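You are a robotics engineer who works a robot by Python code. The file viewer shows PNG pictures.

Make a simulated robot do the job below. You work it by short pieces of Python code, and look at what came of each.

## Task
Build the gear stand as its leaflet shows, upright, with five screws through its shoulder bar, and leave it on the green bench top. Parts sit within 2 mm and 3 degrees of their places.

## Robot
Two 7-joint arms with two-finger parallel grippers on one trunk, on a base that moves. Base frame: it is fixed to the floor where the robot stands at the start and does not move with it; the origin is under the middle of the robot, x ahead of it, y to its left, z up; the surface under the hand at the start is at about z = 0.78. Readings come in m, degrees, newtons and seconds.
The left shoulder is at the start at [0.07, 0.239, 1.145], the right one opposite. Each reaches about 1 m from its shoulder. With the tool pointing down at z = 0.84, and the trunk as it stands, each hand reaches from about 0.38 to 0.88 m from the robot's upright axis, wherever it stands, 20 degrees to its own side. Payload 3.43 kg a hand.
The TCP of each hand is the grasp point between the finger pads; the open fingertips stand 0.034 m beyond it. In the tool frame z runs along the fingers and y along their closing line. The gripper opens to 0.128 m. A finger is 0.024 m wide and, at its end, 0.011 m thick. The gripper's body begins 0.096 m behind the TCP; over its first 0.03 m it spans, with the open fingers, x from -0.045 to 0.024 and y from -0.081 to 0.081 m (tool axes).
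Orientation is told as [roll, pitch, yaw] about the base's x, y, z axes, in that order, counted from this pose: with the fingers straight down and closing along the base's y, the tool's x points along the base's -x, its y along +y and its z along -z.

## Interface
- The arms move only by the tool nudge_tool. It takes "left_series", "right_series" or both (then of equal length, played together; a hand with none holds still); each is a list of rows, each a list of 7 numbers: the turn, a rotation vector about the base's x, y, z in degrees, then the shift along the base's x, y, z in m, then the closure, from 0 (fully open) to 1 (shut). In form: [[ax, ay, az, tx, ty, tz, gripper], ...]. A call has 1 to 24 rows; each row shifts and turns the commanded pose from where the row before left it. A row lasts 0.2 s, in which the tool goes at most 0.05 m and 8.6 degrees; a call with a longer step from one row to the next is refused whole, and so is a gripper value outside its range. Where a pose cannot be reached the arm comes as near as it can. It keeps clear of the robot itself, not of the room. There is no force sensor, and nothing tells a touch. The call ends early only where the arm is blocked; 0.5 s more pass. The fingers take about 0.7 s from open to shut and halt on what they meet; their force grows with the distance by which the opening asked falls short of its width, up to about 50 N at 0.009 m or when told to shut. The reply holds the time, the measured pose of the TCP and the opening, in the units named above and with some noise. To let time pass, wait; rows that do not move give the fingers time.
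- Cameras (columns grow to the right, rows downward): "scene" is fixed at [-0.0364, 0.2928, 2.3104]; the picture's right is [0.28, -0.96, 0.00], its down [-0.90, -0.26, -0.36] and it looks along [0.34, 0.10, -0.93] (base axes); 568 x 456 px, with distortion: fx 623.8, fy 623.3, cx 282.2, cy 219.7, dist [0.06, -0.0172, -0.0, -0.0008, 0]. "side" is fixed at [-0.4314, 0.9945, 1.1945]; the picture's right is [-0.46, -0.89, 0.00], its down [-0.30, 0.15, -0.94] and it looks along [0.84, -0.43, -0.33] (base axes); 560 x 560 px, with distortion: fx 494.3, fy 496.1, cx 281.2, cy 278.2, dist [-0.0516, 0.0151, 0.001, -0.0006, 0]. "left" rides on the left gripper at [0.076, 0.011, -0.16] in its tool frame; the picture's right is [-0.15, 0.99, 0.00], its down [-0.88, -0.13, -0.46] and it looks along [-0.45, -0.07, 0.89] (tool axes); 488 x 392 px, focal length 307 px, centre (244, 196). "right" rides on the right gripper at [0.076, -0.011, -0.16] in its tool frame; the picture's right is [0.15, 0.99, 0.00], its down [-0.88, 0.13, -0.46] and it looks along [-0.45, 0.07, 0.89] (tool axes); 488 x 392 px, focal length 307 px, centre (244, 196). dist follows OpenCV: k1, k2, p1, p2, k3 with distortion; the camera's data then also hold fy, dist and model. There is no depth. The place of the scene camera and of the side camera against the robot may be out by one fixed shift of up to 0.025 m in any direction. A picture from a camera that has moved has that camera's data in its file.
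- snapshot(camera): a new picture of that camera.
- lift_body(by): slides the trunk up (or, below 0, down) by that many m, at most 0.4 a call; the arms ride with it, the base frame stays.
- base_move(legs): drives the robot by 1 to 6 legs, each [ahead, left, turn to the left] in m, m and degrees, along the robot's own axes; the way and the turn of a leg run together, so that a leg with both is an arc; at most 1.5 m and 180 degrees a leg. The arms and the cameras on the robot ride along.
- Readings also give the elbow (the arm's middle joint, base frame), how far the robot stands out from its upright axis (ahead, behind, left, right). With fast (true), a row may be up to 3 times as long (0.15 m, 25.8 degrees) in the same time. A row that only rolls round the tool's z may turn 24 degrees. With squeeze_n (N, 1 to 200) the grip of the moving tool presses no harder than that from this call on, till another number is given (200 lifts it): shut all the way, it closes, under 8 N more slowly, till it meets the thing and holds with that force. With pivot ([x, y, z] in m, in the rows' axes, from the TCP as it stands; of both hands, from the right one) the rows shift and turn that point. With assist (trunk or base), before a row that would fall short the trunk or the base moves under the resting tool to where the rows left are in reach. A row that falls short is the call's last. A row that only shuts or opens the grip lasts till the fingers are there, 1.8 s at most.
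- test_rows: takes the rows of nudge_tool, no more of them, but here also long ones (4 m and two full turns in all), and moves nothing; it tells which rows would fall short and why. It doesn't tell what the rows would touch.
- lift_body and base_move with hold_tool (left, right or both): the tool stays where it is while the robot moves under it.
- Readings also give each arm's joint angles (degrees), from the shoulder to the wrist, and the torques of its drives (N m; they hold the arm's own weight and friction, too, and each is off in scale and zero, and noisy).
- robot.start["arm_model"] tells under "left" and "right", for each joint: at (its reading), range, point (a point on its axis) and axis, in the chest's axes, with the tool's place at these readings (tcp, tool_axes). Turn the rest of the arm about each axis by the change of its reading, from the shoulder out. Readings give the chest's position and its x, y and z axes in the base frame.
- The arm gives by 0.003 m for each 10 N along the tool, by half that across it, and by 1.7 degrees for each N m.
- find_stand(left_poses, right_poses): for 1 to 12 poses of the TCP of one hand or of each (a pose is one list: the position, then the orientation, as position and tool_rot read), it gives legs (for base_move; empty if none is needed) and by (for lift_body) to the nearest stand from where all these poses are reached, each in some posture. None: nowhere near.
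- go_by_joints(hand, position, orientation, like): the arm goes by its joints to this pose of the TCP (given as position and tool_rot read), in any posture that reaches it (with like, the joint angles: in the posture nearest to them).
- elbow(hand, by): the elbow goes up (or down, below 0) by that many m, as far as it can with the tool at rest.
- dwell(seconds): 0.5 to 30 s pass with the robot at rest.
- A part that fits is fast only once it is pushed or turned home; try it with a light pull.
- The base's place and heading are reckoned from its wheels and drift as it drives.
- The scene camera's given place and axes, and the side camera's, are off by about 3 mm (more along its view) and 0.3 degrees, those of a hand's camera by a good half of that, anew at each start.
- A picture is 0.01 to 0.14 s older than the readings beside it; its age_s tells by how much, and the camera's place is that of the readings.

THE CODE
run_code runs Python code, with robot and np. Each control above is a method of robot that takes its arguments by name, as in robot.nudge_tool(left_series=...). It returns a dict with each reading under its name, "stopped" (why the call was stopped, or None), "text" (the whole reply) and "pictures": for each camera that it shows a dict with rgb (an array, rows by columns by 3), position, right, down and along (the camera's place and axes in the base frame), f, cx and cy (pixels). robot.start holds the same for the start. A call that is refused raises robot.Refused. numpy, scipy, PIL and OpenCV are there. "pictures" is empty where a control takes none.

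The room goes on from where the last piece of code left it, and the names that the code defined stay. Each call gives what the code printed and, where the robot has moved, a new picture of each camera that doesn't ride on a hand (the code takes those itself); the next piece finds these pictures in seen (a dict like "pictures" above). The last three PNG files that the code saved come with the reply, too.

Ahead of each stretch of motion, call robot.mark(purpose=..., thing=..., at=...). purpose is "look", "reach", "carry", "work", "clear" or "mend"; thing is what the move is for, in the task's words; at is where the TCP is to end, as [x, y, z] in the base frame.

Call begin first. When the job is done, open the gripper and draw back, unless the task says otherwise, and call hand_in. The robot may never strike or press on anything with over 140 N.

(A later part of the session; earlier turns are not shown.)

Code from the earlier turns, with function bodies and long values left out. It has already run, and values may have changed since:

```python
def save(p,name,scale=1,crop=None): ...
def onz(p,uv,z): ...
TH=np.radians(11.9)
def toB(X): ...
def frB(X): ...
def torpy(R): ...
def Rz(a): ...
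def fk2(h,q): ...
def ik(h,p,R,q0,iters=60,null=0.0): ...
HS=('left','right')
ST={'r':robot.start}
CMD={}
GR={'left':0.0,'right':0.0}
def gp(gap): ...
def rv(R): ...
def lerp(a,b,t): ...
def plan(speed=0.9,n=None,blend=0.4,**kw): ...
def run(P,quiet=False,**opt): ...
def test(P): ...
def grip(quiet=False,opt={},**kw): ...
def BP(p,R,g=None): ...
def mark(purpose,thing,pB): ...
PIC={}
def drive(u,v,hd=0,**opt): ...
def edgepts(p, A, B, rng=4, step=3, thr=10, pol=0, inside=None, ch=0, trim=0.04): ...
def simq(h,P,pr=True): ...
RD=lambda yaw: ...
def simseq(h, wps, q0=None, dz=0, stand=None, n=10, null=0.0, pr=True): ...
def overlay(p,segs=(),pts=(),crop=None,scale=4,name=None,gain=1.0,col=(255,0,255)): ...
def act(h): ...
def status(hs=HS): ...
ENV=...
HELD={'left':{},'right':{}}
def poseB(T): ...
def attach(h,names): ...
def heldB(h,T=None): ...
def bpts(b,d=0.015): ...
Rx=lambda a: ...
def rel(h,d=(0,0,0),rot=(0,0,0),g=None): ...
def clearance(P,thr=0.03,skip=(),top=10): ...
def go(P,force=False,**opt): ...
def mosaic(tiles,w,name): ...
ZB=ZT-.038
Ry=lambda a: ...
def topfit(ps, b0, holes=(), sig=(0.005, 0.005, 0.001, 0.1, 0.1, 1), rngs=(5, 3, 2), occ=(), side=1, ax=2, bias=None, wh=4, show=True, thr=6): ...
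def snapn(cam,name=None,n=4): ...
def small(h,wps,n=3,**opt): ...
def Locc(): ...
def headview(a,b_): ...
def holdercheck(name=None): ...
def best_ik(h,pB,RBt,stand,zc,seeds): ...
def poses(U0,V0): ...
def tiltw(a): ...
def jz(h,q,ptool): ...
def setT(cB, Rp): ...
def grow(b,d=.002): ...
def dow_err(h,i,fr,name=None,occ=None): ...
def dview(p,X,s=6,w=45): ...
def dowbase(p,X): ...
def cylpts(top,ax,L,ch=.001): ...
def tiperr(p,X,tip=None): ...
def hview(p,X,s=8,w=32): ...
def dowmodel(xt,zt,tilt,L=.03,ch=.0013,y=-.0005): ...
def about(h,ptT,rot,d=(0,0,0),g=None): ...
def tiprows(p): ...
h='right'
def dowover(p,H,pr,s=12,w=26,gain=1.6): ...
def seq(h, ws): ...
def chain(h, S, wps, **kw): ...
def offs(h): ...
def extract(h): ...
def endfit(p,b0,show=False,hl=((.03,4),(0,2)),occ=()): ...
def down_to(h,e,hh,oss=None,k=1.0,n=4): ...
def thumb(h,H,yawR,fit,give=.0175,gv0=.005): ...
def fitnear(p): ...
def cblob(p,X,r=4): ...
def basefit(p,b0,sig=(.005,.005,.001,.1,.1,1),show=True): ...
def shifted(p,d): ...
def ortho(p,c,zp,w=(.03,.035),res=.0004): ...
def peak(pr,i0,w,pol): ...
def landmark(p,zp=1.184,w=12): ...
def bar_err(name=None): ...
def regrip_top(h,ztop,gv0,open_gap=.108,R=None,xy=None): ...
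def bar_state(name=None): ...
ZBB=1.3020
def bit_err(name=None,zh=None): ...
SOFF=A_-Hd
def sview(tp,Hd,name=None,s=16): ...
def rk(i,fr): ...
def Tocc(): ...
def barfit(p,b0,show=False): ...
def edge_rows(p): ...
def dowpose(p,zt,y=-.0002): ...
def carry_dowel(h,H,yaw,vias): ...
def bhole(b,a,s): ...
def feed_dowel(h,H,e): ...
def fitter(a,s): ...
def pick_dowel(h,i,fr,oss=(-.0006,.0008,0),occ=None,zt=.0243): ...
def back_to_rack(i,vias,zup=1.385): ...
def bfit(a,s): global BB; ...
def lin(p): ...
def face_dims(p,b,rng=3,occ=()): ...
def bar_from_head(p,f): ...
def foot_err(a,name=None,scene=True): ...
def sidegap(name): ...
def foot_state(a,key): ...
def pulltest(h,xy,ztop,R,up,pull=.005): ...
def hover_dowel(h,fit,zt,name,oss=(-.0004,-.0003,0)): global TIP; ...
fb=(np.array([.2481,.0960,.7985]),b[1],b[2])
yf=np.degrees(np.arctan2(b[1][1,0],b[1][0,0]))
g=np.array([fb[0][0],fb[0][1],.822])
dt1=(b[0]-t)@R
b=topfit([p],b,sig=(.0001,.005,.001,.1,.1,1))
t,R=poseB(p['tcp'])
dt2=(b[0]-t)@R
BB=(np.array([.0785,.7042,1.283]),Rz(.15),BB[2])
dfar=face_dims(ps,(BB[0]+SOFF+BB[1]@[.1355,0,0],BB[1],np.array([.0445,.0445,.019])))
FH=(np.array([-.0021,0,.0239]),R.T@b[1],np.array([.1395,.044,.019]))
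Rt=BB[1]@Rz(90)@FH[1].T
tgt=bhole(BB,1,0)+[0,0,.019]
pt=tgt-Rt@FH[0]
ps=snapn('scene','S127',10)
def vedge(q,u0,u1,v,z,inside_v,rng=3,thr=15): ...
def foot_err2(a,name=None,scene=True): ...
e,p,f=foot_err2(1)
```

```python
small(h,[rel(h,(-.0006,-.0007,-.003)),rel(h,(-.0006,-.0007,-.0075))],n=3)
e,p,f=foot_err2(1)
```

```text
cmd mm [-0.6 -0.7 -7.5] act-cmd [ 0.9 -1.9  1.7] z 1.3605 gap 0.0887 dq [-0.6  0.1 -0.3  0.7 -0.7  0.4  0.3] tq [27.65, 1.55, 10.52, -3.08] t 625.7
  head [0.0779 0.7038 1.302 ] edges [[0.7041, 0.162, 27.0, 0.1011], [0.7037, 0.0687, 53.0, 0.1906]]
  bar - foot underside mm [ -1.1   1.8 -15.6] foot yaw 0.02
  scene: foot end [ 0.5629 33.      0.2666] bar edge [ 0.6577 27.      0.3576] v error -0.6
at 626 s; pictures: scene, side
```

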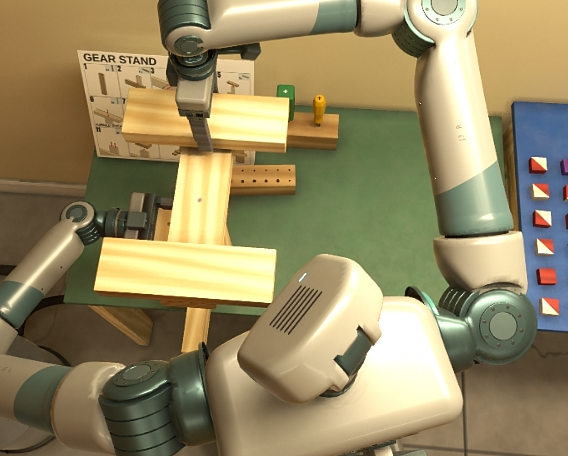

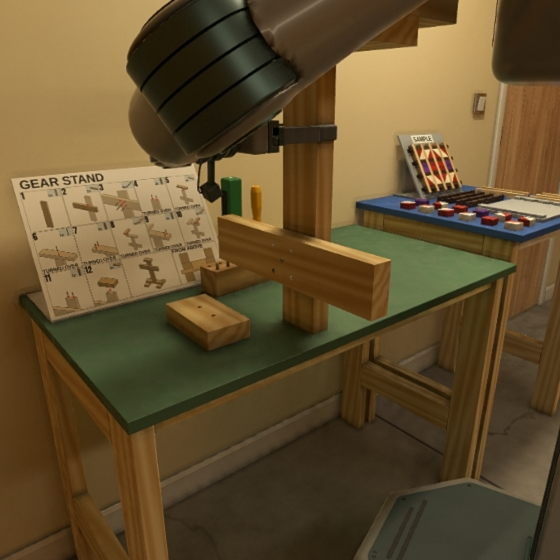

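```python
mark('work','foot',pt); o0=offs(h)[2]
small(h,[rel(h,(-.0007,.0003,-.001)),rel(h,(-.0007,.0003,-.0065))],n=4); gv=offs(h)[2]-o0
e,p,f=foot_err2(1)
if gv<.002 and e[2]>-.0115:
    small(h,[rel(h,(0,0,-.014))],n=5); e,p,f=foot_err2(1)
```

```text
cmd mm [-0.7  0.3 -6.5] act-cmd [ 0.1 -1.3  3.9] z 1.3562 gap 0.0887 dq [-0.3  0.1 -0.2  0.5 -0.4  0.5  0.4] tq [26.09, 1.55, 10.1, -1.46] t 626.9
  head [0.0772 0.7041 1.302 ] edges [[0.7045, 0.0985, 28.0, 0.0995], [0.7039, -0.0252, 50.0, 0.1932]]
  bar - foot underside mm [ -0.4   1.  -11.3] foot yaw 0.03
  scene: foot end [ 0.5632 33.      0.2651] bar edge [ 0.6577 27.      0.3576] v error -1.0
at 627 s; pictures: scene, side
```

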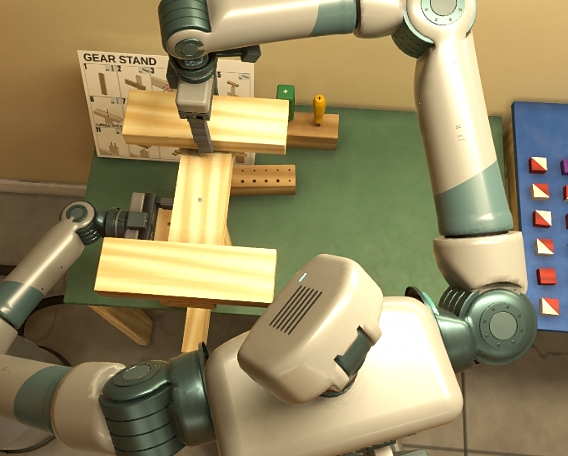

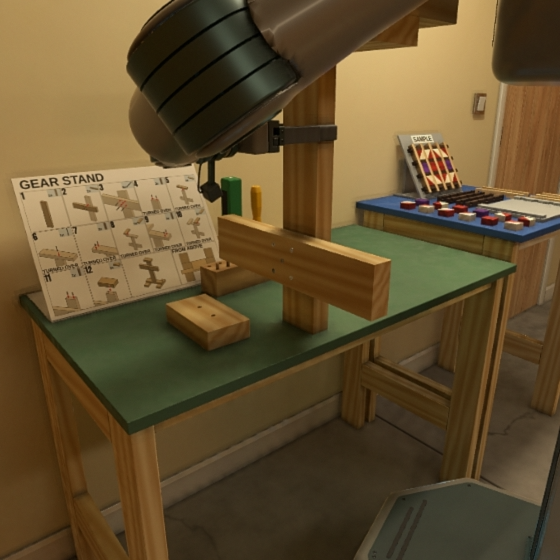

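```python
small(h,[rel(h,(0,0,-.005))],n=3); e,p,f=foot_err2(1)
if e[2]>-.0095:
    small(h,[rel(h,(0,0,-.007))],n=3); e,p,f=foot_err2(1)
```

```text
cmd mm [ 0.  0. -5.] act-cmd [ 1.  -1.3  6.4] z 1.3537 gap 0.0887 dq [-0.2 -0.1  0.   0.1 -0.3  0.   0.1] tq [22.39, -0.97, 6.88, -0.39] t 627.7
  head [0.0788 0.7037 1.302 ] edges [[0.704, 0.0442, 28.0, 0.0953], [0.7039, -0.0402, 52.0, 0.2446]]
  bar - foot underside mm [ 0.2  0.6 -8.8] foot yaw -0.03
  scene: foot end [ 0.5633 32.      0.2646] bar edge [ 0.6577 27.      0.3576] v error -1.0
  cmd mm [ 0.  0. -7.] act-cmd [ 0.7 -2.1 11. ] z 1.3513 gap 0.0887 dq [-0.3  0.  -0.1 -0.1 -0.2  0.1 -0.1] tq [16.04, -2.42, 3.09, 0.47] t 628.7
  head [0.0785 0.7029 1.302 ] edges [[0.7031, 0.0386, 28.0, 0.0949], [0.703, 0.1286, 51.0, 0.0817]]
  bar - foot underside mm [ 0.3  0.6 -6.4] foot yaw 0.00
  scene: foot end [ 0.5632 32.      0.2721] bar edge [ 0.6577 27.      0.3576] v error -1.0
at 629 s; pictures: scene, side
```

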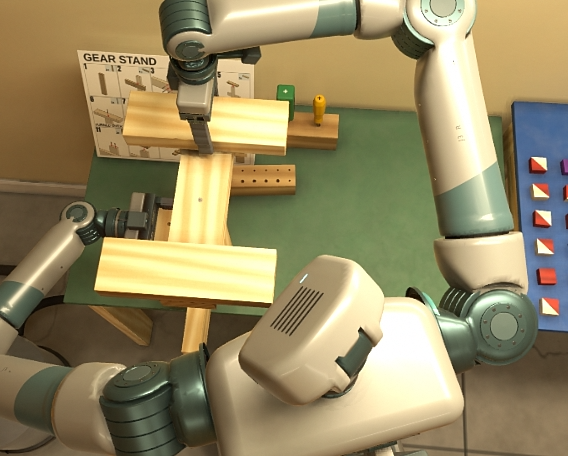

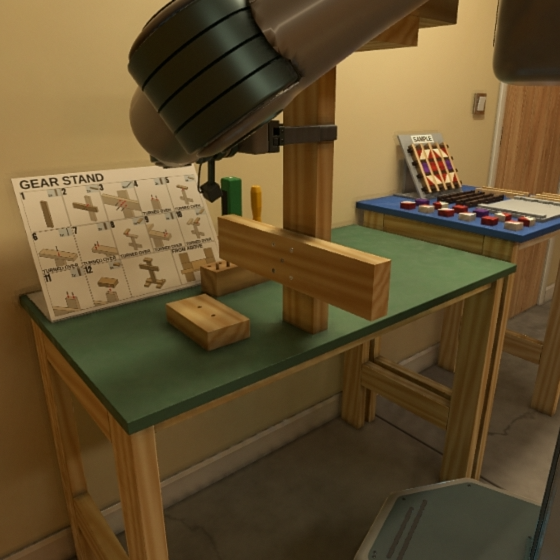

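```python
ENV['footF']=f; HELD[h]={}
regrip_top(h,f[0][2]+.019,.0105,xy=(.2135,.7045))
z=act(h)[0][2]; print(z)
def tipgap(): t=act(h)[0]; print('     fingertips say foot underside %.1f mm above the bar'%((t[2]-.072-ZBB)*1000))
small(h,[rel(h,(.001,0,-(z-(ZBB+.072))-.020))],n=7); tipgap()
small(h,[rel(h,(0,0,-.004))],n=2); tipgap()
small(h,[rel(h,(0,0,-.003))],n=2); tipgap(); status(['left'])
p=snapn('right','R128',4); save(p,'a.png',2)
```

```text
1.3873292657203966
  cmd mm [  1.    0.  -33.3] act-cmd [-0.3 -2.2 21.8] z 1.3749 gap 0.0001 dq [-1.3  0.  -0.3  0.6 -1.7  0.8  0.4] tq [3.68, -3.49, -6.62, 3.42] t 632.9
     fingertips say foot underside 0.9 mm above the bar
  cmd mm [ 0.  0. -4.] act-cmd [ 0.2 -2.3 23.9] z 1.3730 gap 0.0001 dq [-0.2  0.   0.   0.  -0.2  0.1 -0.1] tq [0.11, -4.41, -9.34, 4.77] t 633.5
     fingertips say foot underside -1.0 mm above the bar
  cmd mm [ 0.  0. -3.] act-cmd [ 0.5 -2.4 26.6] z 1.3727 gap 0.0001 dq [-0.1  0.   0.  -0.1 -0.1  0.  -0.1] tq [-2.2, -6.76, -11.14, 5.13] t 634.3
     fingertips say foot underside -1.3 mm above the bar
left B [0.0789 0.7216 1.1399] rpyB [-150.4  -89.5   60.6] gap 0.0889 | act-cmd mm [-0.   0.9  2. ] deg [-0.27  0.13  0.08] rd-act [ 0.  -0.2  0. ]
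   q [35.1, 54.2, -59.9, 105.5, 151.6, -64.2, -99.4] tq [13.74, 16.85, 9.98, 3.41, 0.83, -1.42, -0.27] elb [-0.23  1.08  1.21]
at 634 s; pictures: scene, side, a.png
```

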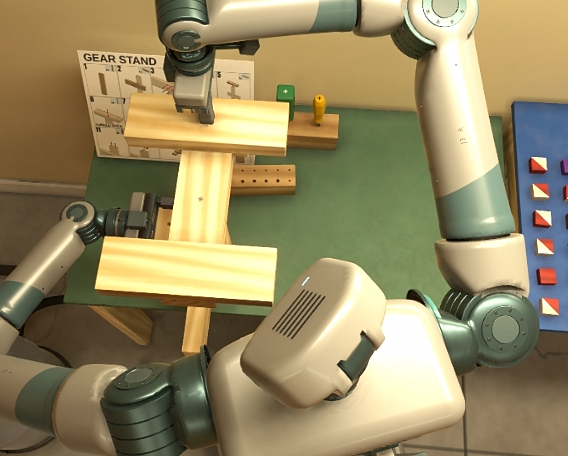

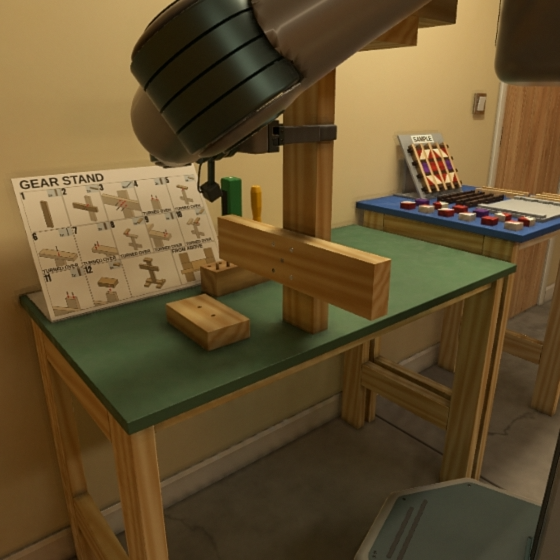

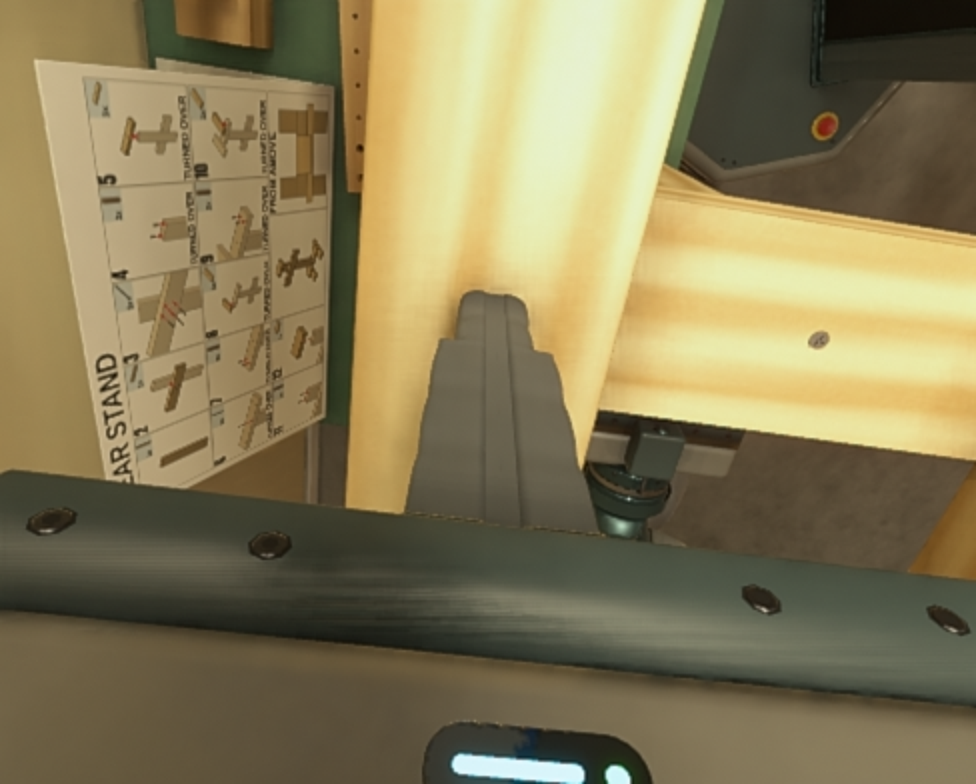

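```python
ENV['footF']=(bhole(BB,1,0)+[0,0,.019],BB[1]@Rz(90),np.array([.1395,.044,.019])); ENV.pop('dowE'); ENV.pop('dowF')
pulltest(h,(.2132,.7045),ZBB+.038,RD(90.1),0,pull=.0055)
p=snapn('right','R129',6); t,R=poseB(p['tcp']); f=topfit([p],ENV['footF'],sig=(.003,.00005,.003,.3,.3,.3),rngs=(4,2)); X,out=bar_from_head(p,f)
ps=snapn('scene','S129',10); overlay(ps,crop=(70,70,320,340),scale=4,name='a.png')
```

```text
gap 0.0889 tq [25.29, 1.86, 9.78, -2.41]
  cmd mm [0.  0.  5.5] act-cmd [ 1.3 -1.5 -4.8] z 1.3497 gap 0.0889 dq [0.1 0.2 0.1 0.4 0.  0.  0.1] tq [32.59, 3.48, 14.25, -3.99] t 638.6
  rose mm 0.7, pull by give 4.8 mm
face [0.2147 0.7046 1.3201] d mm [ 0.7 -0.  -0.9] deg [-0.23 -0.   -0.1 ] bias 0.23 med px 0.07 edges [(0, 69), (2, 56)]
  head [0.0791 0.7041 1.302 ] edges [[0.7043, 0.228, 28.0, 0.091], [0.704, 0.099, 53.0, 0.3142]]
at 639 s; pictures: scene, side, a.png
```

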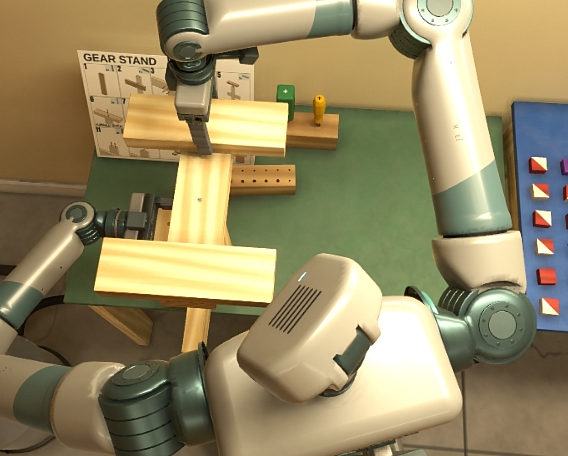

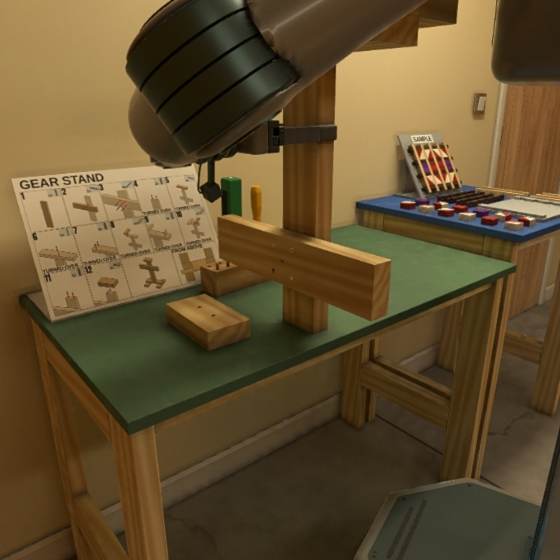

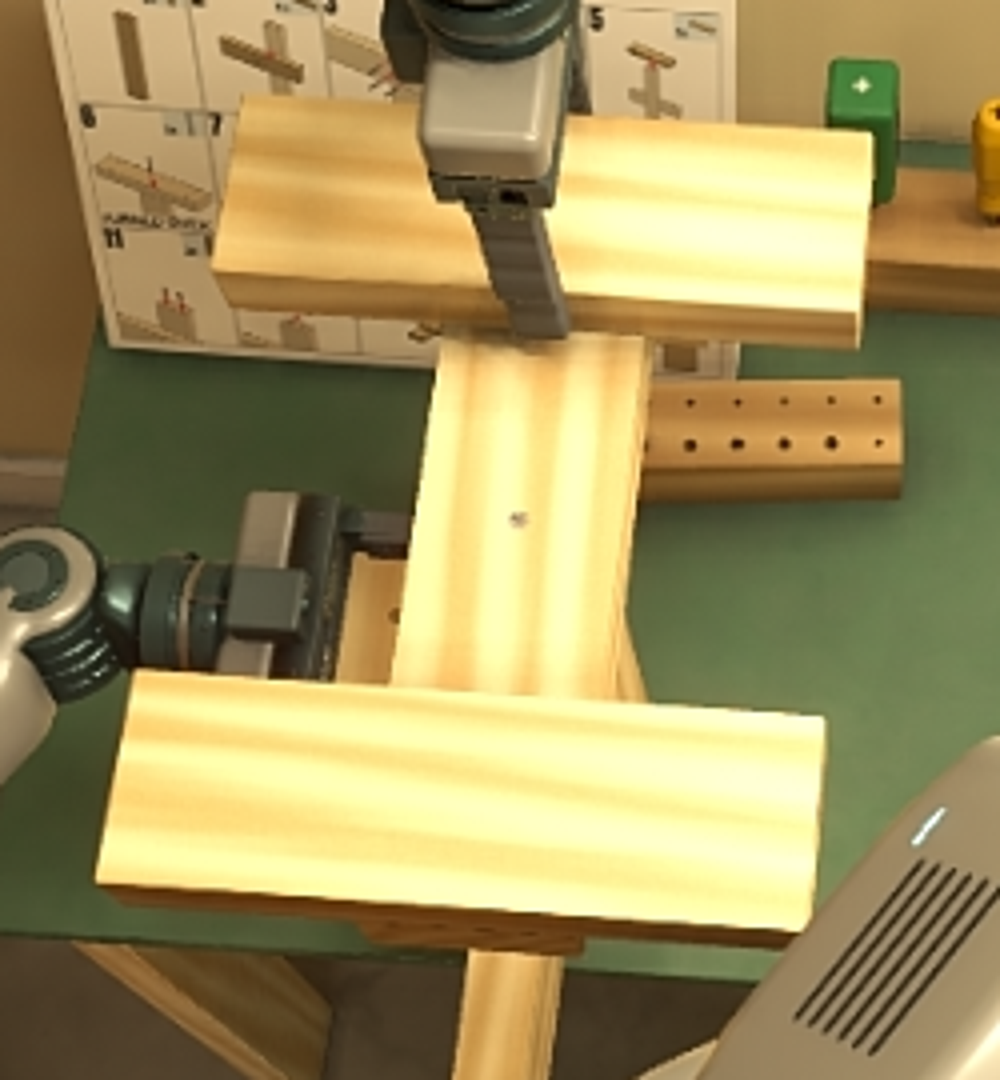

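```python
import contextlib,copy
# the whole stand as held by the left hand
PEc=np.array([.0785,.7042,1.2638-.24]); Rp=Rz(.15)@np.array([[0,-1,0],[0,0,1],[-1,0,0.]])
setT(PEc,Rp)
STAND_PARTS=['base','footN','footF']; ENVbak=copy.deepcopy(ENV); HELDbak=copy.deepcopy(HELD)
attach('left',STAND_PARTS)
for k,v in HELD['left'].items(): print(k,(v[0]*1000).round(1),v[2])
m={'post':.48,'shoulder':.42,'base':.36,'footN':.28,'footF':.28}; com=sum(m[k]*HELD['left'][k][0] for k in m)/sum(m.values()); print('CoM in tool',(com*1000).round(1))
@contextlib.contextmanager
def fake(stand,dz=0,q=None):
    global CMD,GR
    r0=ST['r']; c0=dict(CMD); g0_=dict(GR); r=copy.copy(r0); x,y,a=r0['robot x, y, heading']; t=frB((stand[0],stand[1],0)); da=np.degrees(TH)+stand[2]-a; Rr=Rz(da)
    T=lambda p:Rr@(np.array(p)-[x,y,0])+[t[0],t[1],dz]
    r['chest position']=T(r0['chest position']); r['chest axes']=(Rr@np.array(r0['chest axes']).T).T
    for hh in HS:
        CMD[hh]=(T(c0[hh][0]),Rr@c0[hh][1])
        if q and hh in q:
            r[hh+'_joint angles']=list(q[hh]); pp,RR,_,_=fk2(hh,np.array(q[hh],float)); A=np.array(r['chest axes']).T; CMD[hh]=(A@pp+r['chest position'],A@RR)
    ST['r']=r
    try: yield
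    finally:
        ST['r']=r0
        for hh in HS: CMD[hh]=c0[hh]; GR[hh]=g0_[hh]
def standR(psi,roll):
    # tool z horizontal, psi degrees right of u; roll 0 = upside down (camera below), 180 = upright
    return Rz(90-psi)@Rx(-90)@RD(-90)@Rz(-roll)
print(standR(90,0).round(2),standR(90,90).round(2))
qpark,_=simseq('right',[((.21,.70,1.45),RD(90)),((.30,.35,1.45),RD(60)),((.25,.10,1.35),RD(30))])
qlift,_=simseq('left',[((.078,.724,1.19),standR(90,0))])
for st in ((-.27,.46,-5),(-.29,.48,-10)):
  for psi in (35,50):
    with fake(st,q={'right':qpark,'left':qlift}):
        print('stand',st,'psi',psi,'start',toB(CMD['left'][0]).round(3),'right',toB(CMD['right'][0]).round(2))
        W=[BP((.20,.44,1.20),standR(psi+25,0)),BP((.21,.40,1.19),standR(psi+5,45)),BP((.21,.37,1.14),standR(psi,90)),BP((.21,.35,1.11),standR(psi,135)),BP((.21,.33,1.04),standR(psi,180)),BP((.21,.33,.98),standR(psi,180))]
        P=plan(left=W,speed=.7); clearance(P,thr=.09,top=12)
```

```text
post [115.6   0.8  17.3] [0.24   0.0445 0.019 ]
shoulder [215.    1.1 -21.5] [0.21   0.0445 0.019 ]
base [-143.6    0.8   19.5] [0.18   0.0445 0.019 ]
footN [-181.6 -134.7   19.6] [0.1395 0.044  0.019 ]
footF [-181.6  136.3   19.9] [0.1395 0.044  0.019 ]
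CoM in tool [-4.2  0.9  9.5]
[[-0.  1.  0.]
 [ 0.  0. -1.]
 [-1. -0. -0.]] [[-1.  0.  0.]
 [ 0.  0. -1.]
 [ 0. -1. -0.]]
r [0.21 0.7  1.45] q [118.   6. -87.  84. 117. -98.  10.] marg 17(j6) min|q6| 91 err 0.000 elb [0.24 0.37 1.62]
r [0.3  0.35 1.45] q [ 123.   51.  -91.  108.  118. -106.   20.] marg 9(j6) min|q6| 98 err 0.000 elb [0.22 0.04 1.58]
r [0.25 0.1  1.35] q [ 152.   88. -124.  122.  107. -113.   26.] marg 2(j6) min|q6| 106 err 0.000 elb [ 0.05 -0.14  1.45]
l [0.08 0.72 1.19] q [ 38.  57. -58. 111. 153. -63. -95.] marg 11(j5) min|q6| 63 err 0.000 elb [-0.23  1.09  1.23]
stand (-0.27, 0.46, -5) psi 35 start [0.159 0.559 1.19 ] right [ 0.06 -0.08  1.35]
left q min [-14.  -2. -76. 103. 142. -63. -95.] max [ 38.  59. -32. 139. 162.  50.   9.] end [-14.  -2. -32. 103. 162.   2.   9.] err 0.0001 elbow end [-0.26  0.66  1.  ]
near (of 42): l.footF~bench -0.002@42; l.footN~bench -0.002@42; l.footN~yellow 0.028@35; l.base~bench 0.037@42; l.footF~yellow 0.040@23; l.footN~holder 0.049@39; l.post~bench 0.055@1; l.footN~rack 0.055@39; l.shoulder~rack 0.062@11; l.footN~chest 0.066@1; l.base~rack 0.068@42; l.fore~chest 0.070@25
stand (-0.27, 0.46, -5) psi 50 start [0.159 0.559 1.19 ] right [ 0.06 -0.08  1.35]
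left q min [ -2.  14. -74. 104. 141. -63. -95.] max [ 40.  57. -45. 136. 162.  34.  29.] end [ -2.  14. -45. 104. 161.   3.  28.] err 0.0001 elbow end [-0.16  0.77  1.  ]
near (of 40): l.footF~bench -0.002@40; l.footN~bench -0.002@40; l.base~bench 0.037@40; l.footN~rack 0.040@37; l.footN~yellow 0.052@33; l.post~bench 0.055@1; l.footF~yellow 0.063@21; l.footN~chest 0.066@1; l.shoulder~rack 0.070@9; l.footN~holder 0.070@36; l.shoulder~bench 0.072@15; l.shoulder~chest 0.074@15
stand (-0.29, 0.48, -10) psi 35 start [0.146 0.541 1.19 ] right [-0.01 -0.09  1.35]
left q min [-14.  -5. -70. 102. 144. -63. -95.] max [ 38.  60. -27. 139. 162.  50.   8.] end [-14.  -5. -27. 102. 162.   2.   8.] err 0.0000 elbow end [-0.26  0.67  1.  ]
near (of 43): l.footF~bench -0.002@43; l.footN~bench -0.002@43; l.footN~yellow 0.028@36; l.base~bench 0.037@43; l.footF~yellow 0.039@24; l.footN~holder 0.049@40; l.post~bench 0.055@1; l.footN~rack 0.055@40; l.shoulder~rack 0.061@12; l.footN~chest 0.066@1; l.base~rack 0.068@43; l.shoulder~bench 0.072@18
stand (-0.29, 0.48, -10) psi 50 start [0.146 0.541 1.19 ] right [-0.01 -0.09  1.35]
left q min [ -2.  12. -69. 103. 145. -63. -95.] max [ 38.  58. -40. 135. 162.  34.  28.] end [ -2.  12. -40. 103. 161.   3.  27.] err 0.0001 elbow end [-0.16  0.77  1.  ]
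near (of 41): l.footF~bench -0.002@41; l.footN~bench -0.002@41; l.base~bench 0.037@41; l.footN~rack 0.040@38; l.footN~yellow 0.053@34; l.post~bench 0.055@1; l.footF~yellow 0.063@22; l.footN~chest 0.067@1; l.shoulder~rack 0.069@10; l.footN~holder 0.070@37; l.shoulder~bench 0.072@16; l.footF~wall 0.079@16
at 639 s; pictures: none, as the robot has not moved
```

```python
qpark,_=simseq('right',[((.21,.70,1.42),RD(90)),((.32,.40,1.38),RD(60)),((.36,.237,1.20),RD(40))])
for st in ((-.37,.46,0),(-.37,.42,0),(-.35,.44,-8)):
    b=best_ik('left',(.0785,.7235,1.14),standR(90,0),st,1.42,[ST['r']['left_joint angles']]); qh=b[1]; print(st,'hold',qh.round(),b[3].min().round())
    for psi,vf in ((90,.35),):
        with fake(st,q={'right':qpark,'left':qh}):
            W=[((.085,.72,1.19),standR(90,0)),((.17,.52,1.20),standR(psi,5)),((.21,.42,1.18),standR(psi,45)),((.21,.38,1.13),standR(psi,90)),((.21,vf,1.11),standR(psi,135)),((.21,vf,1.04),standR(psi,180)),((.21,vf,.98),standR(psi,180))]
            P=plan(left=[BP(*w) for w in W],speed=.7); clearance(P,thr=.09,top=12)
            simseq('left',W,null=.3)
```

```text
r [0.21 0.7  1.42] q [116.   7. -88.  87. 116. -96.  12.] marg 19(j6) min|q6| 91 err 0.000 elb [0.25 0.37 1.61]
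r [0.32 0.4  1.38] q [116.  47. -95. 109. 112. -98.  22.] marg 17(j6) min|q6| 95 err 0.000 elb [0.24 0.08 1.56]
r [0.36 0.24 1.2 ] q [ 104.   69. -105.  113.   94.  -86.   23.] marg 18(j6) min|q6| 86 err 0.000 elb [ 0.18 -0.05  1.46]
(-0.37, 0.46, 0) hold [  1.  38.   4. 102. 128. -86. -76.] 29.0
left q min [  1.  11. -47.  66. 107. -86. -76.] max [ 31.  39.   5. 109. 129. -50.  86.] end [ 29.  11. -46.  66. 125. -56.  79.] err 0.0001 elbow end [-0.07  0.76  1.06]
near (of 39): l.footF~bench -0.002@39; l.footN~bench -0.002@39; l.post~bench 0.017@1; l.footN~yellow 0.030@32; l.base~bench 0.037@39; l.shoulder~pegF6_ 0.047@1; l.footF~yellow 0.048@20; l.shoulder~pegF5_ 0.049@1; l.shoulder~rack 0.052@9; l.footN~holder 0.057@35; l.footF~green 0.063@19; l.shoulder~bench 0.064@14
l [0.08 0.72 1.19] q [  4.  38.   7. 107. 128. -85. -68.] marg 29(j6) min|q6| 85 err 0.000 elb [-0.24  0.97  1.09]
l [0.17 0.52 1.2 ] q [ 22.  24. -16. 106. 110. -70. -54.] marg 32(j6) min|q6| 70 err 0.000 elb [-0.12  0.86  1.06]
l [0.21 0.42 1.18] q [ 28.  16. -26.  97. 104. -63. -17.] marg 39(j4) min|q6| 63 err 0.000 elb [-0.07  0.8   1.07]
l [0.21 0.38 1.13] q [ 27.  12. -30.  91. 104. -61.  20.] marg 35(j2) min|q6| 61 err 0.000 elb [-0.08  0.77  1.06]
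l [0.21 0.35 1.11] q [ 27.  10. -33.  87. 103. -59.  62.] marg 33(j2) min|q6| 59 err 0.000 elb [-0.08  0.75  1.05]
l [0.21 0.35 1.04] q [ 25.   8. -32.  77. 106. -61.  95.] marg 31(j2) min|q6| 59 err 0.000 elb [-0.09  0.74  1.04]
l [0.21 0.35 0.98] q [ 24.   4. -29.  66. 107. -66.  85.] marg 27(j2) min|q6| 62 err 0.000 elb [-0.1   0.72  1.04]
(-0.37, 0.42, 0) hold [  1.  40.   7.  98. 131. -90. -79.] 25.0
left q min [  1.  17. -50.  68. 112. -90. -79.] max [ 32.  42.   7. 106. 132. -50.  83.] end [ 30.  17. -49.  68. 131. -56.  77.] err 0.0000 elbow end [-0.07  0.76  1.07]
near (of 39): l.footF~bench -0.002@39; l.footN~bench -0.002@39; l.post~bench 0.017@1; l.footN~yellow 0.030@32; l.base~bench 0.037@39; l.shoulder~pegF6_ 0.047@1; l.footF~yellow 0.048@20; l.shoulder~pegF5_ 0.049@1; l.shoulder~rack 0.052@9; l.footN~holder 0.057@35; l.footF~green 0.063@19; l.shoulder~bench 0.064@14
l [0.08 0.72 1.19] q [  4.  40.   9. 103. 131. -89. -71.] marg 25(j6) min|q6| 89 err 0.000 elb [-0.24  0.94  1.1 ]
l [0.17 0.52 1.2 ] q [ 21.  26. -12. 105. 113. -73. -56.] marg 28(j6) min|q6| 73 err 0.000 elb [-0.13  0.84  1.07]
l [0.21 0.42 1.18] q [ 27.  18. -22.  97. 107. -67. -18.] marg 40(j4) min|q6| 67 err 0.000 elb [-0.08  0.78  1.07]
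l [0.21 0.38 1.13] q [ 25.  14. -26.  92. 105. -65.  20.] marg 37(j2) min|q6| 65 err 0.000 elb [-0.09  0.75  1.05]
l [0.21 0.35 1.11] q [ 25.  12. -29.  88. 105. -62.  62.] marg 35(j2) min|q6| 62 err 0.000 elb [-0.09  0.73  1.05]
l [0.21 0.35 1.04] q [ 23.  10. -28.  79. 107. -65.  95.] marg 33(j2) min|q6| 63 err 0.000 elb [-0.1   0.72  1.04]
l [0.21 0.35 0.98] q [ 23.   7. -27.  68. 108. -69.  85.] marg 30(j2) min|q6| 65 err 0.000 elb [-0.1   0.7   1.04]
(-0.35, 0.44, -8) hold [-14.  38.  22. 106. 131. -89. -78.] 26.0
left q min [-14.  22. -43.  79. 109. -89. -78.] max [ 24.  40.  23. 115. 133. -45.  86.] end [ 21.  22. -41.  79. 127. -51.  80.] err 0.0000 elbow end [-0.05  0.78  1.05]
near (of 39): l.footF~bench -0.002@39; l.footN~bench -0.002@39; l.post~bench 0.017@1; l.footN~yellow 0.030@32; l.base~bench 0.037@39; l.shoulder~pegF6_ 0.047@1; l.footF~yellow 0.048@20; l.shoulder~pegF5_ 0.049@1; l.shoulder~rack 0.052@9; l.footN~holder 0.057@35; l.footF~green 0.063@19; l.shoulder~bench 0.064@14
l [0.08 0.72 1.19] q [-11.  39.  25. 111. 132. -88. -70.] marg 26(j6) min|q6| 88 err 0.000 elb [-0.24  0.95  1.09]
l [0.17 0.52 1.2 ] q [ 10.  29.  -2. 114. 112. -70. -53.] marg 29(j4) min|q6| 70 err 0.000 elb [-0.12  0.86  1.06]
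l [0.21 0.42 1.18] q [ 18.  23. -15. 107. 104. -63. -14.] marg 30(j4) min|q6| 63 err 0.000 elb [-0.07  0.8   1.05]
l [0.21 0.38 1.13] q [ 17.  19. -19. 101. 103. -61.  24.] marg 37(j4) min|q6| 61 err 0.000 elb [-0.08  0.77  1.04]
l [0.21 0.35 1.11] q [ 18.  17. -22.  98. 102. -59.  66.] marg 40(j2) min|q6| 59 err 0.000 elb [-0.07  0.75  1.04]
l [0.21 0.35 1.04] q [ 16.  15. -22.  89. 105. -61.  99.] marg 38(j2) min|q6| 59 err 0.000 elb [-0.09  0.74  1.03]
l [0.21 0.35 0.98] q [ 15.  11. -20.  79. 106. -65.  89.] marg 34(j2) min|q6| 61 err 0.000 elb [-0.1   0.72  1.02]
at 639 s; pictures: none, as the robot has not moved
```

```python
import inspect
h='right'
status()
mark('clear','foot',(0.36,0.237,1.20))
a=(CMD[h][0],CMD[h][1],1.0); w0=rel(h,(0,0,-.0045),g=1.0); w0o=(w0[0],w0[1],gp(.112))
S=[a,lerp(a,w0,.6),w0,w0o]
c=toB(w0[0])
P=chain(h,S,[BP((c[0],c[1],1.415),RD(90)),BP((0.26,0.60,1.43),RD(82)),BP((0.32,0.40,1.38),RD(60)),BP((0.36,0.237,1.20),RD(40))],speed=.85)
clearance(P); test(P)
```

```text
left B [0.0776 0.7225 1.1392] rpyB [-179.2  -89.5   89.4] gap 0.0889 | act-cmd mm [-1.3  1.9  1.3] deg [-0.3  -0.11  0.06] rd-act [-0.4 -0.6  0.1]
   q [34.7, 54.6, -59.8, 106.4, 151.5, -63.6, -99.8] tq [16.37, 16.26, 11.66, 1.16, 0.82, 0.3, -0.02] elb [-0.24  1.08  1.21]
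right B [0.2145 0.703  1.3497] rpyB [-0.   0.2 90.3] gap 0.0889 | act-cmd mm [ 1.3 -1.5 -4.8] deg [-0.16 -0.02  0.17] rd-act [-1.  -0.2  0.8]
   q [111.2, 7.9, -91.4, 93.2, 110.8, -90.4, 14.2] tq [32.59, 3.48, 14.25, -3.99, -0.23, -0.35, -0.12] elb [0.26 0.37 1.57]
right q min [ 103.    7. -104.   88.   94.  -97.   12.] max [117.  69. -89. 114. 116. -86.  24.] end [ 103.   69. -104.  113.   94.  -86.   23.] err 0.0000 elbow end [ 0.18 -0.05  1.46]
near (of 20): r.tip~l.footF -0.002@2; r.tip~l.base 0.015@3; r.fin~l.footF 0.018@2
test: 20 rows: every row is in reach
at 639 s; pictures: scene, side
```

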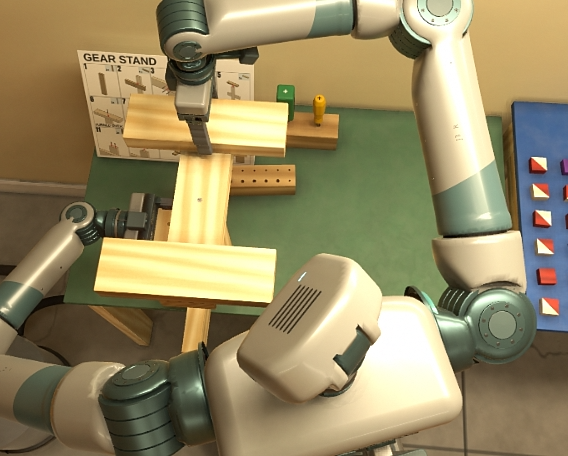

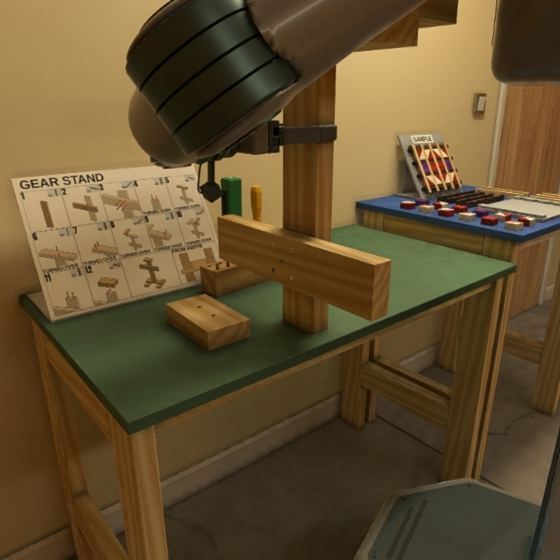

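```python
run(P); status(['left'])
for n,b in heldB('left').items(): print(n,b[0].round(4),b[2])
print(ENV['cap'],ENV['rack'])
```

```text
t 644.1 rows 20
right B [0.3608 0.2351 1.2006] rpyB [-0.2  0.1 40.2] gap 0.112 | act-cmd mm [ 0.8 -1.9  0.6] deg [-0.24 -0.06  0.24] rd-act [-0.6 -0.4  0.6]
   q [103.2, 69.0, -103.8, 113.3, 93.5, -86.9, 22.8] tq [17.51, -5.15, 10.34, -0.38, -0.04, -0.13, 0.01] elb [ 0.18 -0.05  1.45]
left B [0.078  0.7219 1.139 ] rpyB [-176.5  -89.7   86.7] gap 0.0889 | act-cmd mm [-0.9  1.3  1.1] deg [-0.16 -0.1   0.01] rd-act [-0.2 -0.6 -0.2]
   q [34.7, 54.5, -59.8, 106.0, 151.6, -64.0, -99.9] tq [17.01, 14.97, 11.81, 1.69, 0.87, 0.25, -0.04] elb [-0.24  1.08  1.21]
post [0.0789 0.7039 1.0235] [0.24   0.0445 0.019 ]
shoulder [0.079  0.7423 0.9239] [0.21   0.0445 0.019 ]
base [0.0789 0.7033 1.2827] [0.18   0.0445 0.019 ]
footN [-0.0566  0.703   1.3208] [0.1395 0.044  0.019 ]
footF [0.2144 0.7034 1.3207] [0.1395 0.044  0.019 ]
(array([0.1778, 0.8626, 0.7984]), array([[ 0.9998,  0.0181,  0.    ],
       [-0.0181,  0.9998,  0.    ],
       [ 0.    , -0.    ,  1.    ]]), array([0.08  , 0.0445, 0.019 ])) (array([0.3433, 0.659 , 0.8092]), array([[ 0.9957, -0.0923,  0.0002],
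       [ 0.0923,  0.9957, -0.0002],
       [-0.0002,  0.0002,  1.    ]]), array([0.03  , 0.105 , 0.0295]))
at 644 s; pictures: scene, side
```

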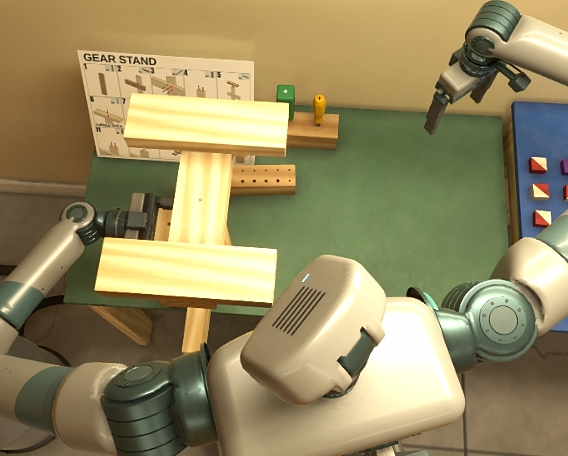

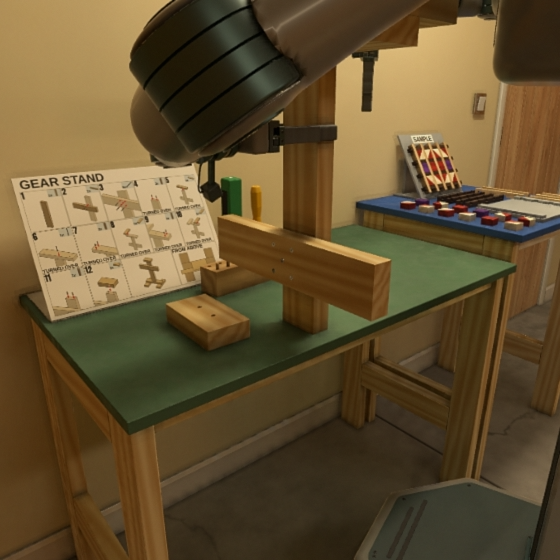

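```python
print('start in B',toB((0,0,0)))
stand=(-0.37,0.46,0)
t,R=poseB(act('left'))
# posture of left after the hold_tool drive
q=np.array(ST['r']['left_joint angles'],float)
for f_ in np.linspace(0,1,11)[1:]:
    s=np.array([-0.2715,0.4536,20])*(1-f_)+np.array(stand)*f_
    A=Rz(s[2]); c=np.array([s[0],s[1],1.4189])+A@[.007,.001,0]
    q,e,PP=ik('left',A.T@(t-c),A.T@R,q)
print(q.round(),e,(PP@A.T+c).round(2))
qL=q
def flipwps(u=0.205,v=0.345):
    return [BP((0.085,0.715,1.185),standR(90,0)),BP((0.16,0.52,1.20),standR(90,4)),BP((u,0.41,1.18),standR(90,45)),BP((u,0.37,1.13),standR(90,90)),BP((u,v,1.11),standR(90,135)),BP((u,v,1.045),standR(90,176)),BP((u,v,1.0),standR(90,180))]
with fake(stand,0,{'left':qL}):
    print(toB(CMD['left'][0]),toB(CMD['right'][0]))
    P=plan(speed=.55,left=flipwps())
    clearance(P,thr=.08,top=20)
    S=simq('left',P,False)
    for i in range(0,len(S),3):
        t_,R_=poseB(P['left'][i]); zs=min(bpts(b)[:,2].min() for b in heldB('left',(t_,R_)).values())
        print(i,t_.round(3),S[i][0].round(),'low %.3f'%(zs-ZB))
```

```text
start in B [-0.3665  0.2289  0.    ]
[  18.   67.  -43.  102.  162.  -63. -109.] 9.246008753051623e-07 [[-0.3   0.62  1.42]
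 [-0.3   0.7   1.42]
 [-0.28  0.82  1.37]
 [-0.22  1.08  1.25]
 [-0.12  1.06  1.2 ]
 [ 0.08  0.96  1.14]
 [ 0.08  0.9   1.14]]
[0.0777 0.7222 1.1378] [0.154  0.0433 1.2   ]
left q min [  18.   20.  -80.   71.  146.  -63. -109.] max [ 54.  68. -42. 109. 162. -30.  62.] end [ 44.  20. -77.  71. 162. -41.  62.] err 0.0001 elbow end [-0.01  0.81  1.13]
near (of 48): l.post~bench 0.014@1; l.footF~bench 0.018@48; l.footN~bench 0.018@48; l.footN~yellow 0.038@41; l.shoulder~pegF6_ 0.045@1; l.shoulder~pegF5_ 0.046@1; l.shoulder~rack 0.052@1; l.footF~yellow 0.052@25; l.base~bench 0.057@48; l.footN~holder 0.059@45; l.shoulder~bench 0.064@18; l.footF~green 0.074@24
0 [0.078 0.722 1.138] [  18.   67.  -43.  102.  162.  -63. -109.] low 0.003
3 [0.093 0.694 1.186] [  23.   67.  -43.  108.  160.  -58. -101.] low 0.050
6 [0.122 0.618 1.192] [ 31.  58. -48. 109. 153. -49. -91.] low 0.056
9 [0.152 0.542 1.197] [ 39.  50. -55. 108. 147. -42. -81.] low 0.059
12 [0.176 0.48  1.193] [ 46.  43. -63. 105. 146. -37. -68.] low 0.062
15 [0.191 0.443 1.186] [ 50.  39. -68. 101. 149. -34. -57.] low 0.073
18 [0.201 0.414 1.176] [ 52.  35. -72.  98. 152. -32. -47.] low 0.064
21 [0.205 0.396 1.162] [ 54.  33. -76.  95. 157. -31. -37.] low 0.072
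24 [0.205 0.383 1.147] [ 54.  32. -79.  93. 161. -30. -29.] low 0.096
27 [0.205 0.372 1.134] [ 54.  30. -80.  92. 162. -30. -16.] low 0.139
30 [0.205 0.363 1.124] [ 53.  28. -80.  90. 162. -30.  -3.] low 0.124
33 [0.205 0.355 1.118] [ 53.  27. -80.  89. 162. -30.  10.] low 0.086
36 [0.205 0.349 1.109] [ 52.  26. -80.  88. 162. -30.  23.] low 0.061
39 [0.205 0.345 1.093] [ 51.  25. -80.  86. 162. -32.  36.] low 0.045
42 [0.205 0.345 1.072] [ 49.  24. -79.  83. 162. -33.  47.] low 0.039
45 [0.205 0.345 1.049] [ 47.  23. -79.  79. 162. -36.  59.] low 0.047
48 [0.205 0.345 1.   ] [ 44.  20. -77.  71. 162. -41.  62.] low 0.019
at 644 s; pictures: none, as the robot has not moved
```

```python
pS0=snapn('side','S0',3); pL0=snapn('left','L0',3); pC0=snapn('scene','C0',3)
mark('carry','gear stand',(0.205,0.345,0.982))
cL=CMD['left']
r=drive(-0.37,0.46,0,hold_tool='left'); print(r['text']); status()
print('cmd before',toB(cL[0]))
pL1=snapn('left','L1',3); mosaic([pL0['rgb'],pL1['rgb']],2,'a.png')
```

```text
[-0.09631039729167656, 0.019359804624440754, -19.299999999999997] None [-0.0511, 0.2304, 11.4] [-0.3686  0.4649  0.    ]
clock: 647.5
left_position: [0.3339, 0.5713, 1.1394]
left_tool_rot: [-146.6, -89.6, 68.1]
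left_finger_gap: 0.0889
left_joint angles: [22.9, 68.7, -50.3, 102.9, 164.9, -61.5, -112.0]
left_joint torques: [11.35, 22.79, 11.35, 0.29, 0.7, 0.41, -0.17]
left_elbow: [-0.0239, 0.8748, 1.2651]
right_position: [0.5432, -0.0788, 1.2013]
right_tool_rot: [-0.2, 0.1, 32.6]
right_finger_gap: 0.112
right_joint angles: [103.2, 68.9, -103.8, 113.2, 93.6, -86.9, 22.8]
right_joint torques: [17.48, -5.17, 9.38, 0.88, -0.04, -0.14, -0.1]
right_elbow: [0.3235, -0.3337, 1.4544]
trunk travel left (down, up): [-0.901, 0.039]
robot x, y, heading: [-0.0511, 0.2304, 11.4]
stands out: [0.575, 0.299, 0.71, 0.705]
chest position: [-0.047, 0.2281, 1.4198]
chest axes: [[0.9795, 0.2015, -0.0024], [-0.2015, 0.9795, -0.0001], [0.0023, 0.0006, 1.0]]
left B [0.0788 0.7186 1.1397] rpyB [-144.7  -89.6   54.2] gap 0.0889 | act-cmd mm [0. 0. 0.] deg [0. 0. 0.] rd-act [ 0.1 -0.3 -0.3]
   q [22.9, 68.7, -50.3, 102.9, 164.9, -61.5, -112.0] tq [11.35, 22.79, 11.35, 0.29, 0.7, 0.41, -0.17] elb [-0.21  1.09  1.27]
right B [0.1492 0.0395 1.2008] rpyB [-0.2  0.1 20.5] gap 0.112 | act-cmd mm [0. 0. 0.] deg [0. 0. 0.] rd-act [-0.8 -0.7  0.5]
   q [103.2, 68.9, -103.8, 113.2, 93.6, -86.9, 22.8] tq [17.48, -5.17, 9.38, 0.88, -0.04, -0.14, -0.1] elb [-0.12 -0.16  1.45]
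cmd before [0.079  0.7206 1.1379]
at 648 s; pictures: scene, side, a.png
```

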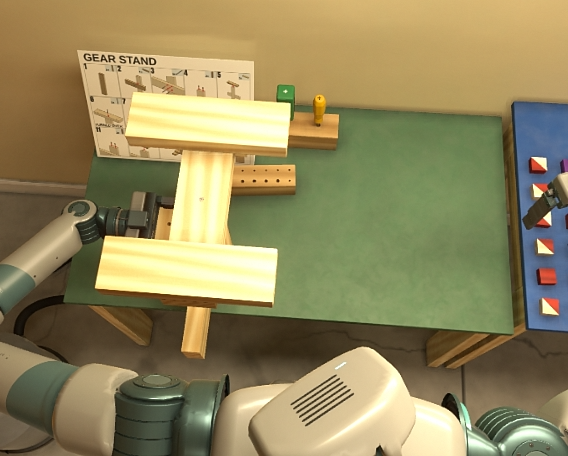

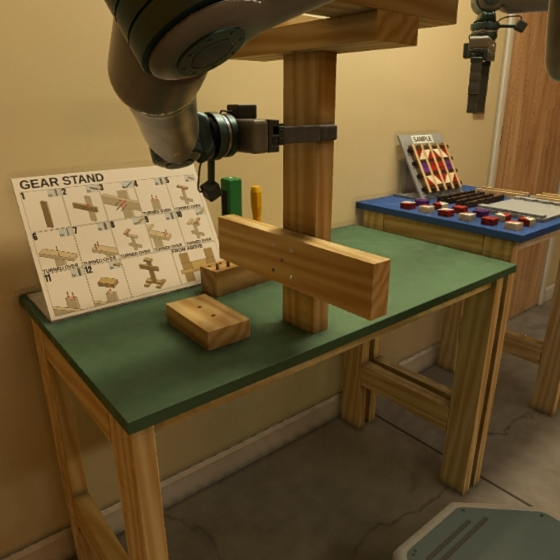

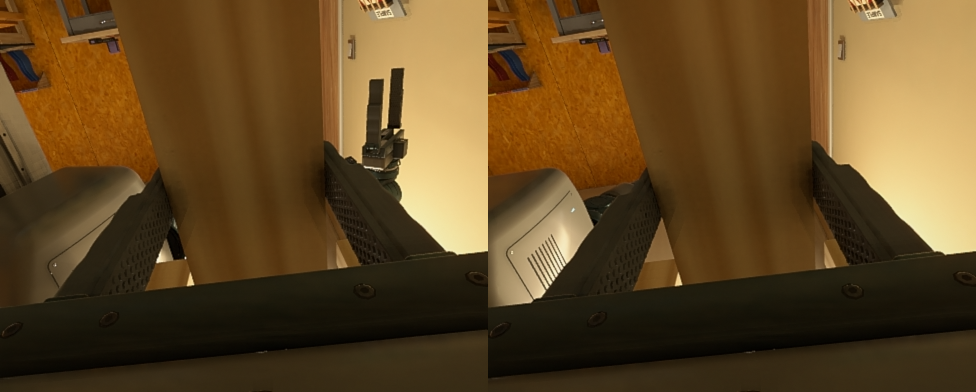

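```python
P=plan(speed=.55,left=flipwps()); clearance(P,thr=.06); ok=test(P)
pS1=snapn('side','S1',4); pC1=snapn('scene','C1',3)
if ok:
    small('left',[rel('left',(0,0,.02))],n=5)
    print(ST['r']['left_joint torques'],ST['r']['left_tool_rot']); status(['left'])
    pS2=snapn('side','S2',4); pL2=snapn('left','L2',3)
    mosaic([overlay(p,crop=(200,0,420,350),scale=2) for p in (pS1,pS2)],2,'a.png'); mosaic([pL1['rgb'],pL2['rgb']],2,'b.png')
```

```text
left q min [  19.   20.  -80.   70.  146.  -63. -109.] max [ 54.  68. -42. 109. 162. -30.  62.] end [ 43.  20. -77.  70. 162. -41.  62.] err 0.0001 elbow end [-0.01  0.81  1.13]
near (of 48): l.post~bench 0.016@1; l.footF~bench 0.018@48; l.footN~bench 0.018@48; l.footN~yellow 0.038@41; l.shoulder~pegF6_ 0.046@1; l.shoulder~pegF5_ 0.047@1; l.footF~yellow 0.052@25; l.shoulder~rack 0.054@1; l.base~bench 0.057@48; l.footN~holder 0.059@45
test: 48 rows: every row is in reach
  cmd mm [ 0.  0. 20.] act-cmd [-0.7  0.7 -0.5] z 1.1592 gap 0.0889 dq [-6.7 -0.6 11.1  3.1 -4.1  0.2  6.6] tq [23.4, 24.51, 25.37, 6.23] t 649.9
[23.4, 24.51, 25.37, 6.23, 6.62, -1.92, -0.15] [-104.5, -89.5, 26.2]
left B [0.0782 0.7193 1.1592] rpyB [-110.7  -89.6   20.2] gap 0.0889 | act-cmd mm [-0.7  0.7 -0.5] deg [0.21 0.13 0.02] rd-act [-0.5 -0.5 -0.1]
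   q [16.2, 68.1, -39.2, 106.0, 160.8, -61.3, -105.4] tq [23.4, 24.51, 25.37, 6.23, 6.62, -1.92, -0.15] elb [-0.22  1.09  1.26]
at 650 s; pictures: scene, side, a.png, b.png
```

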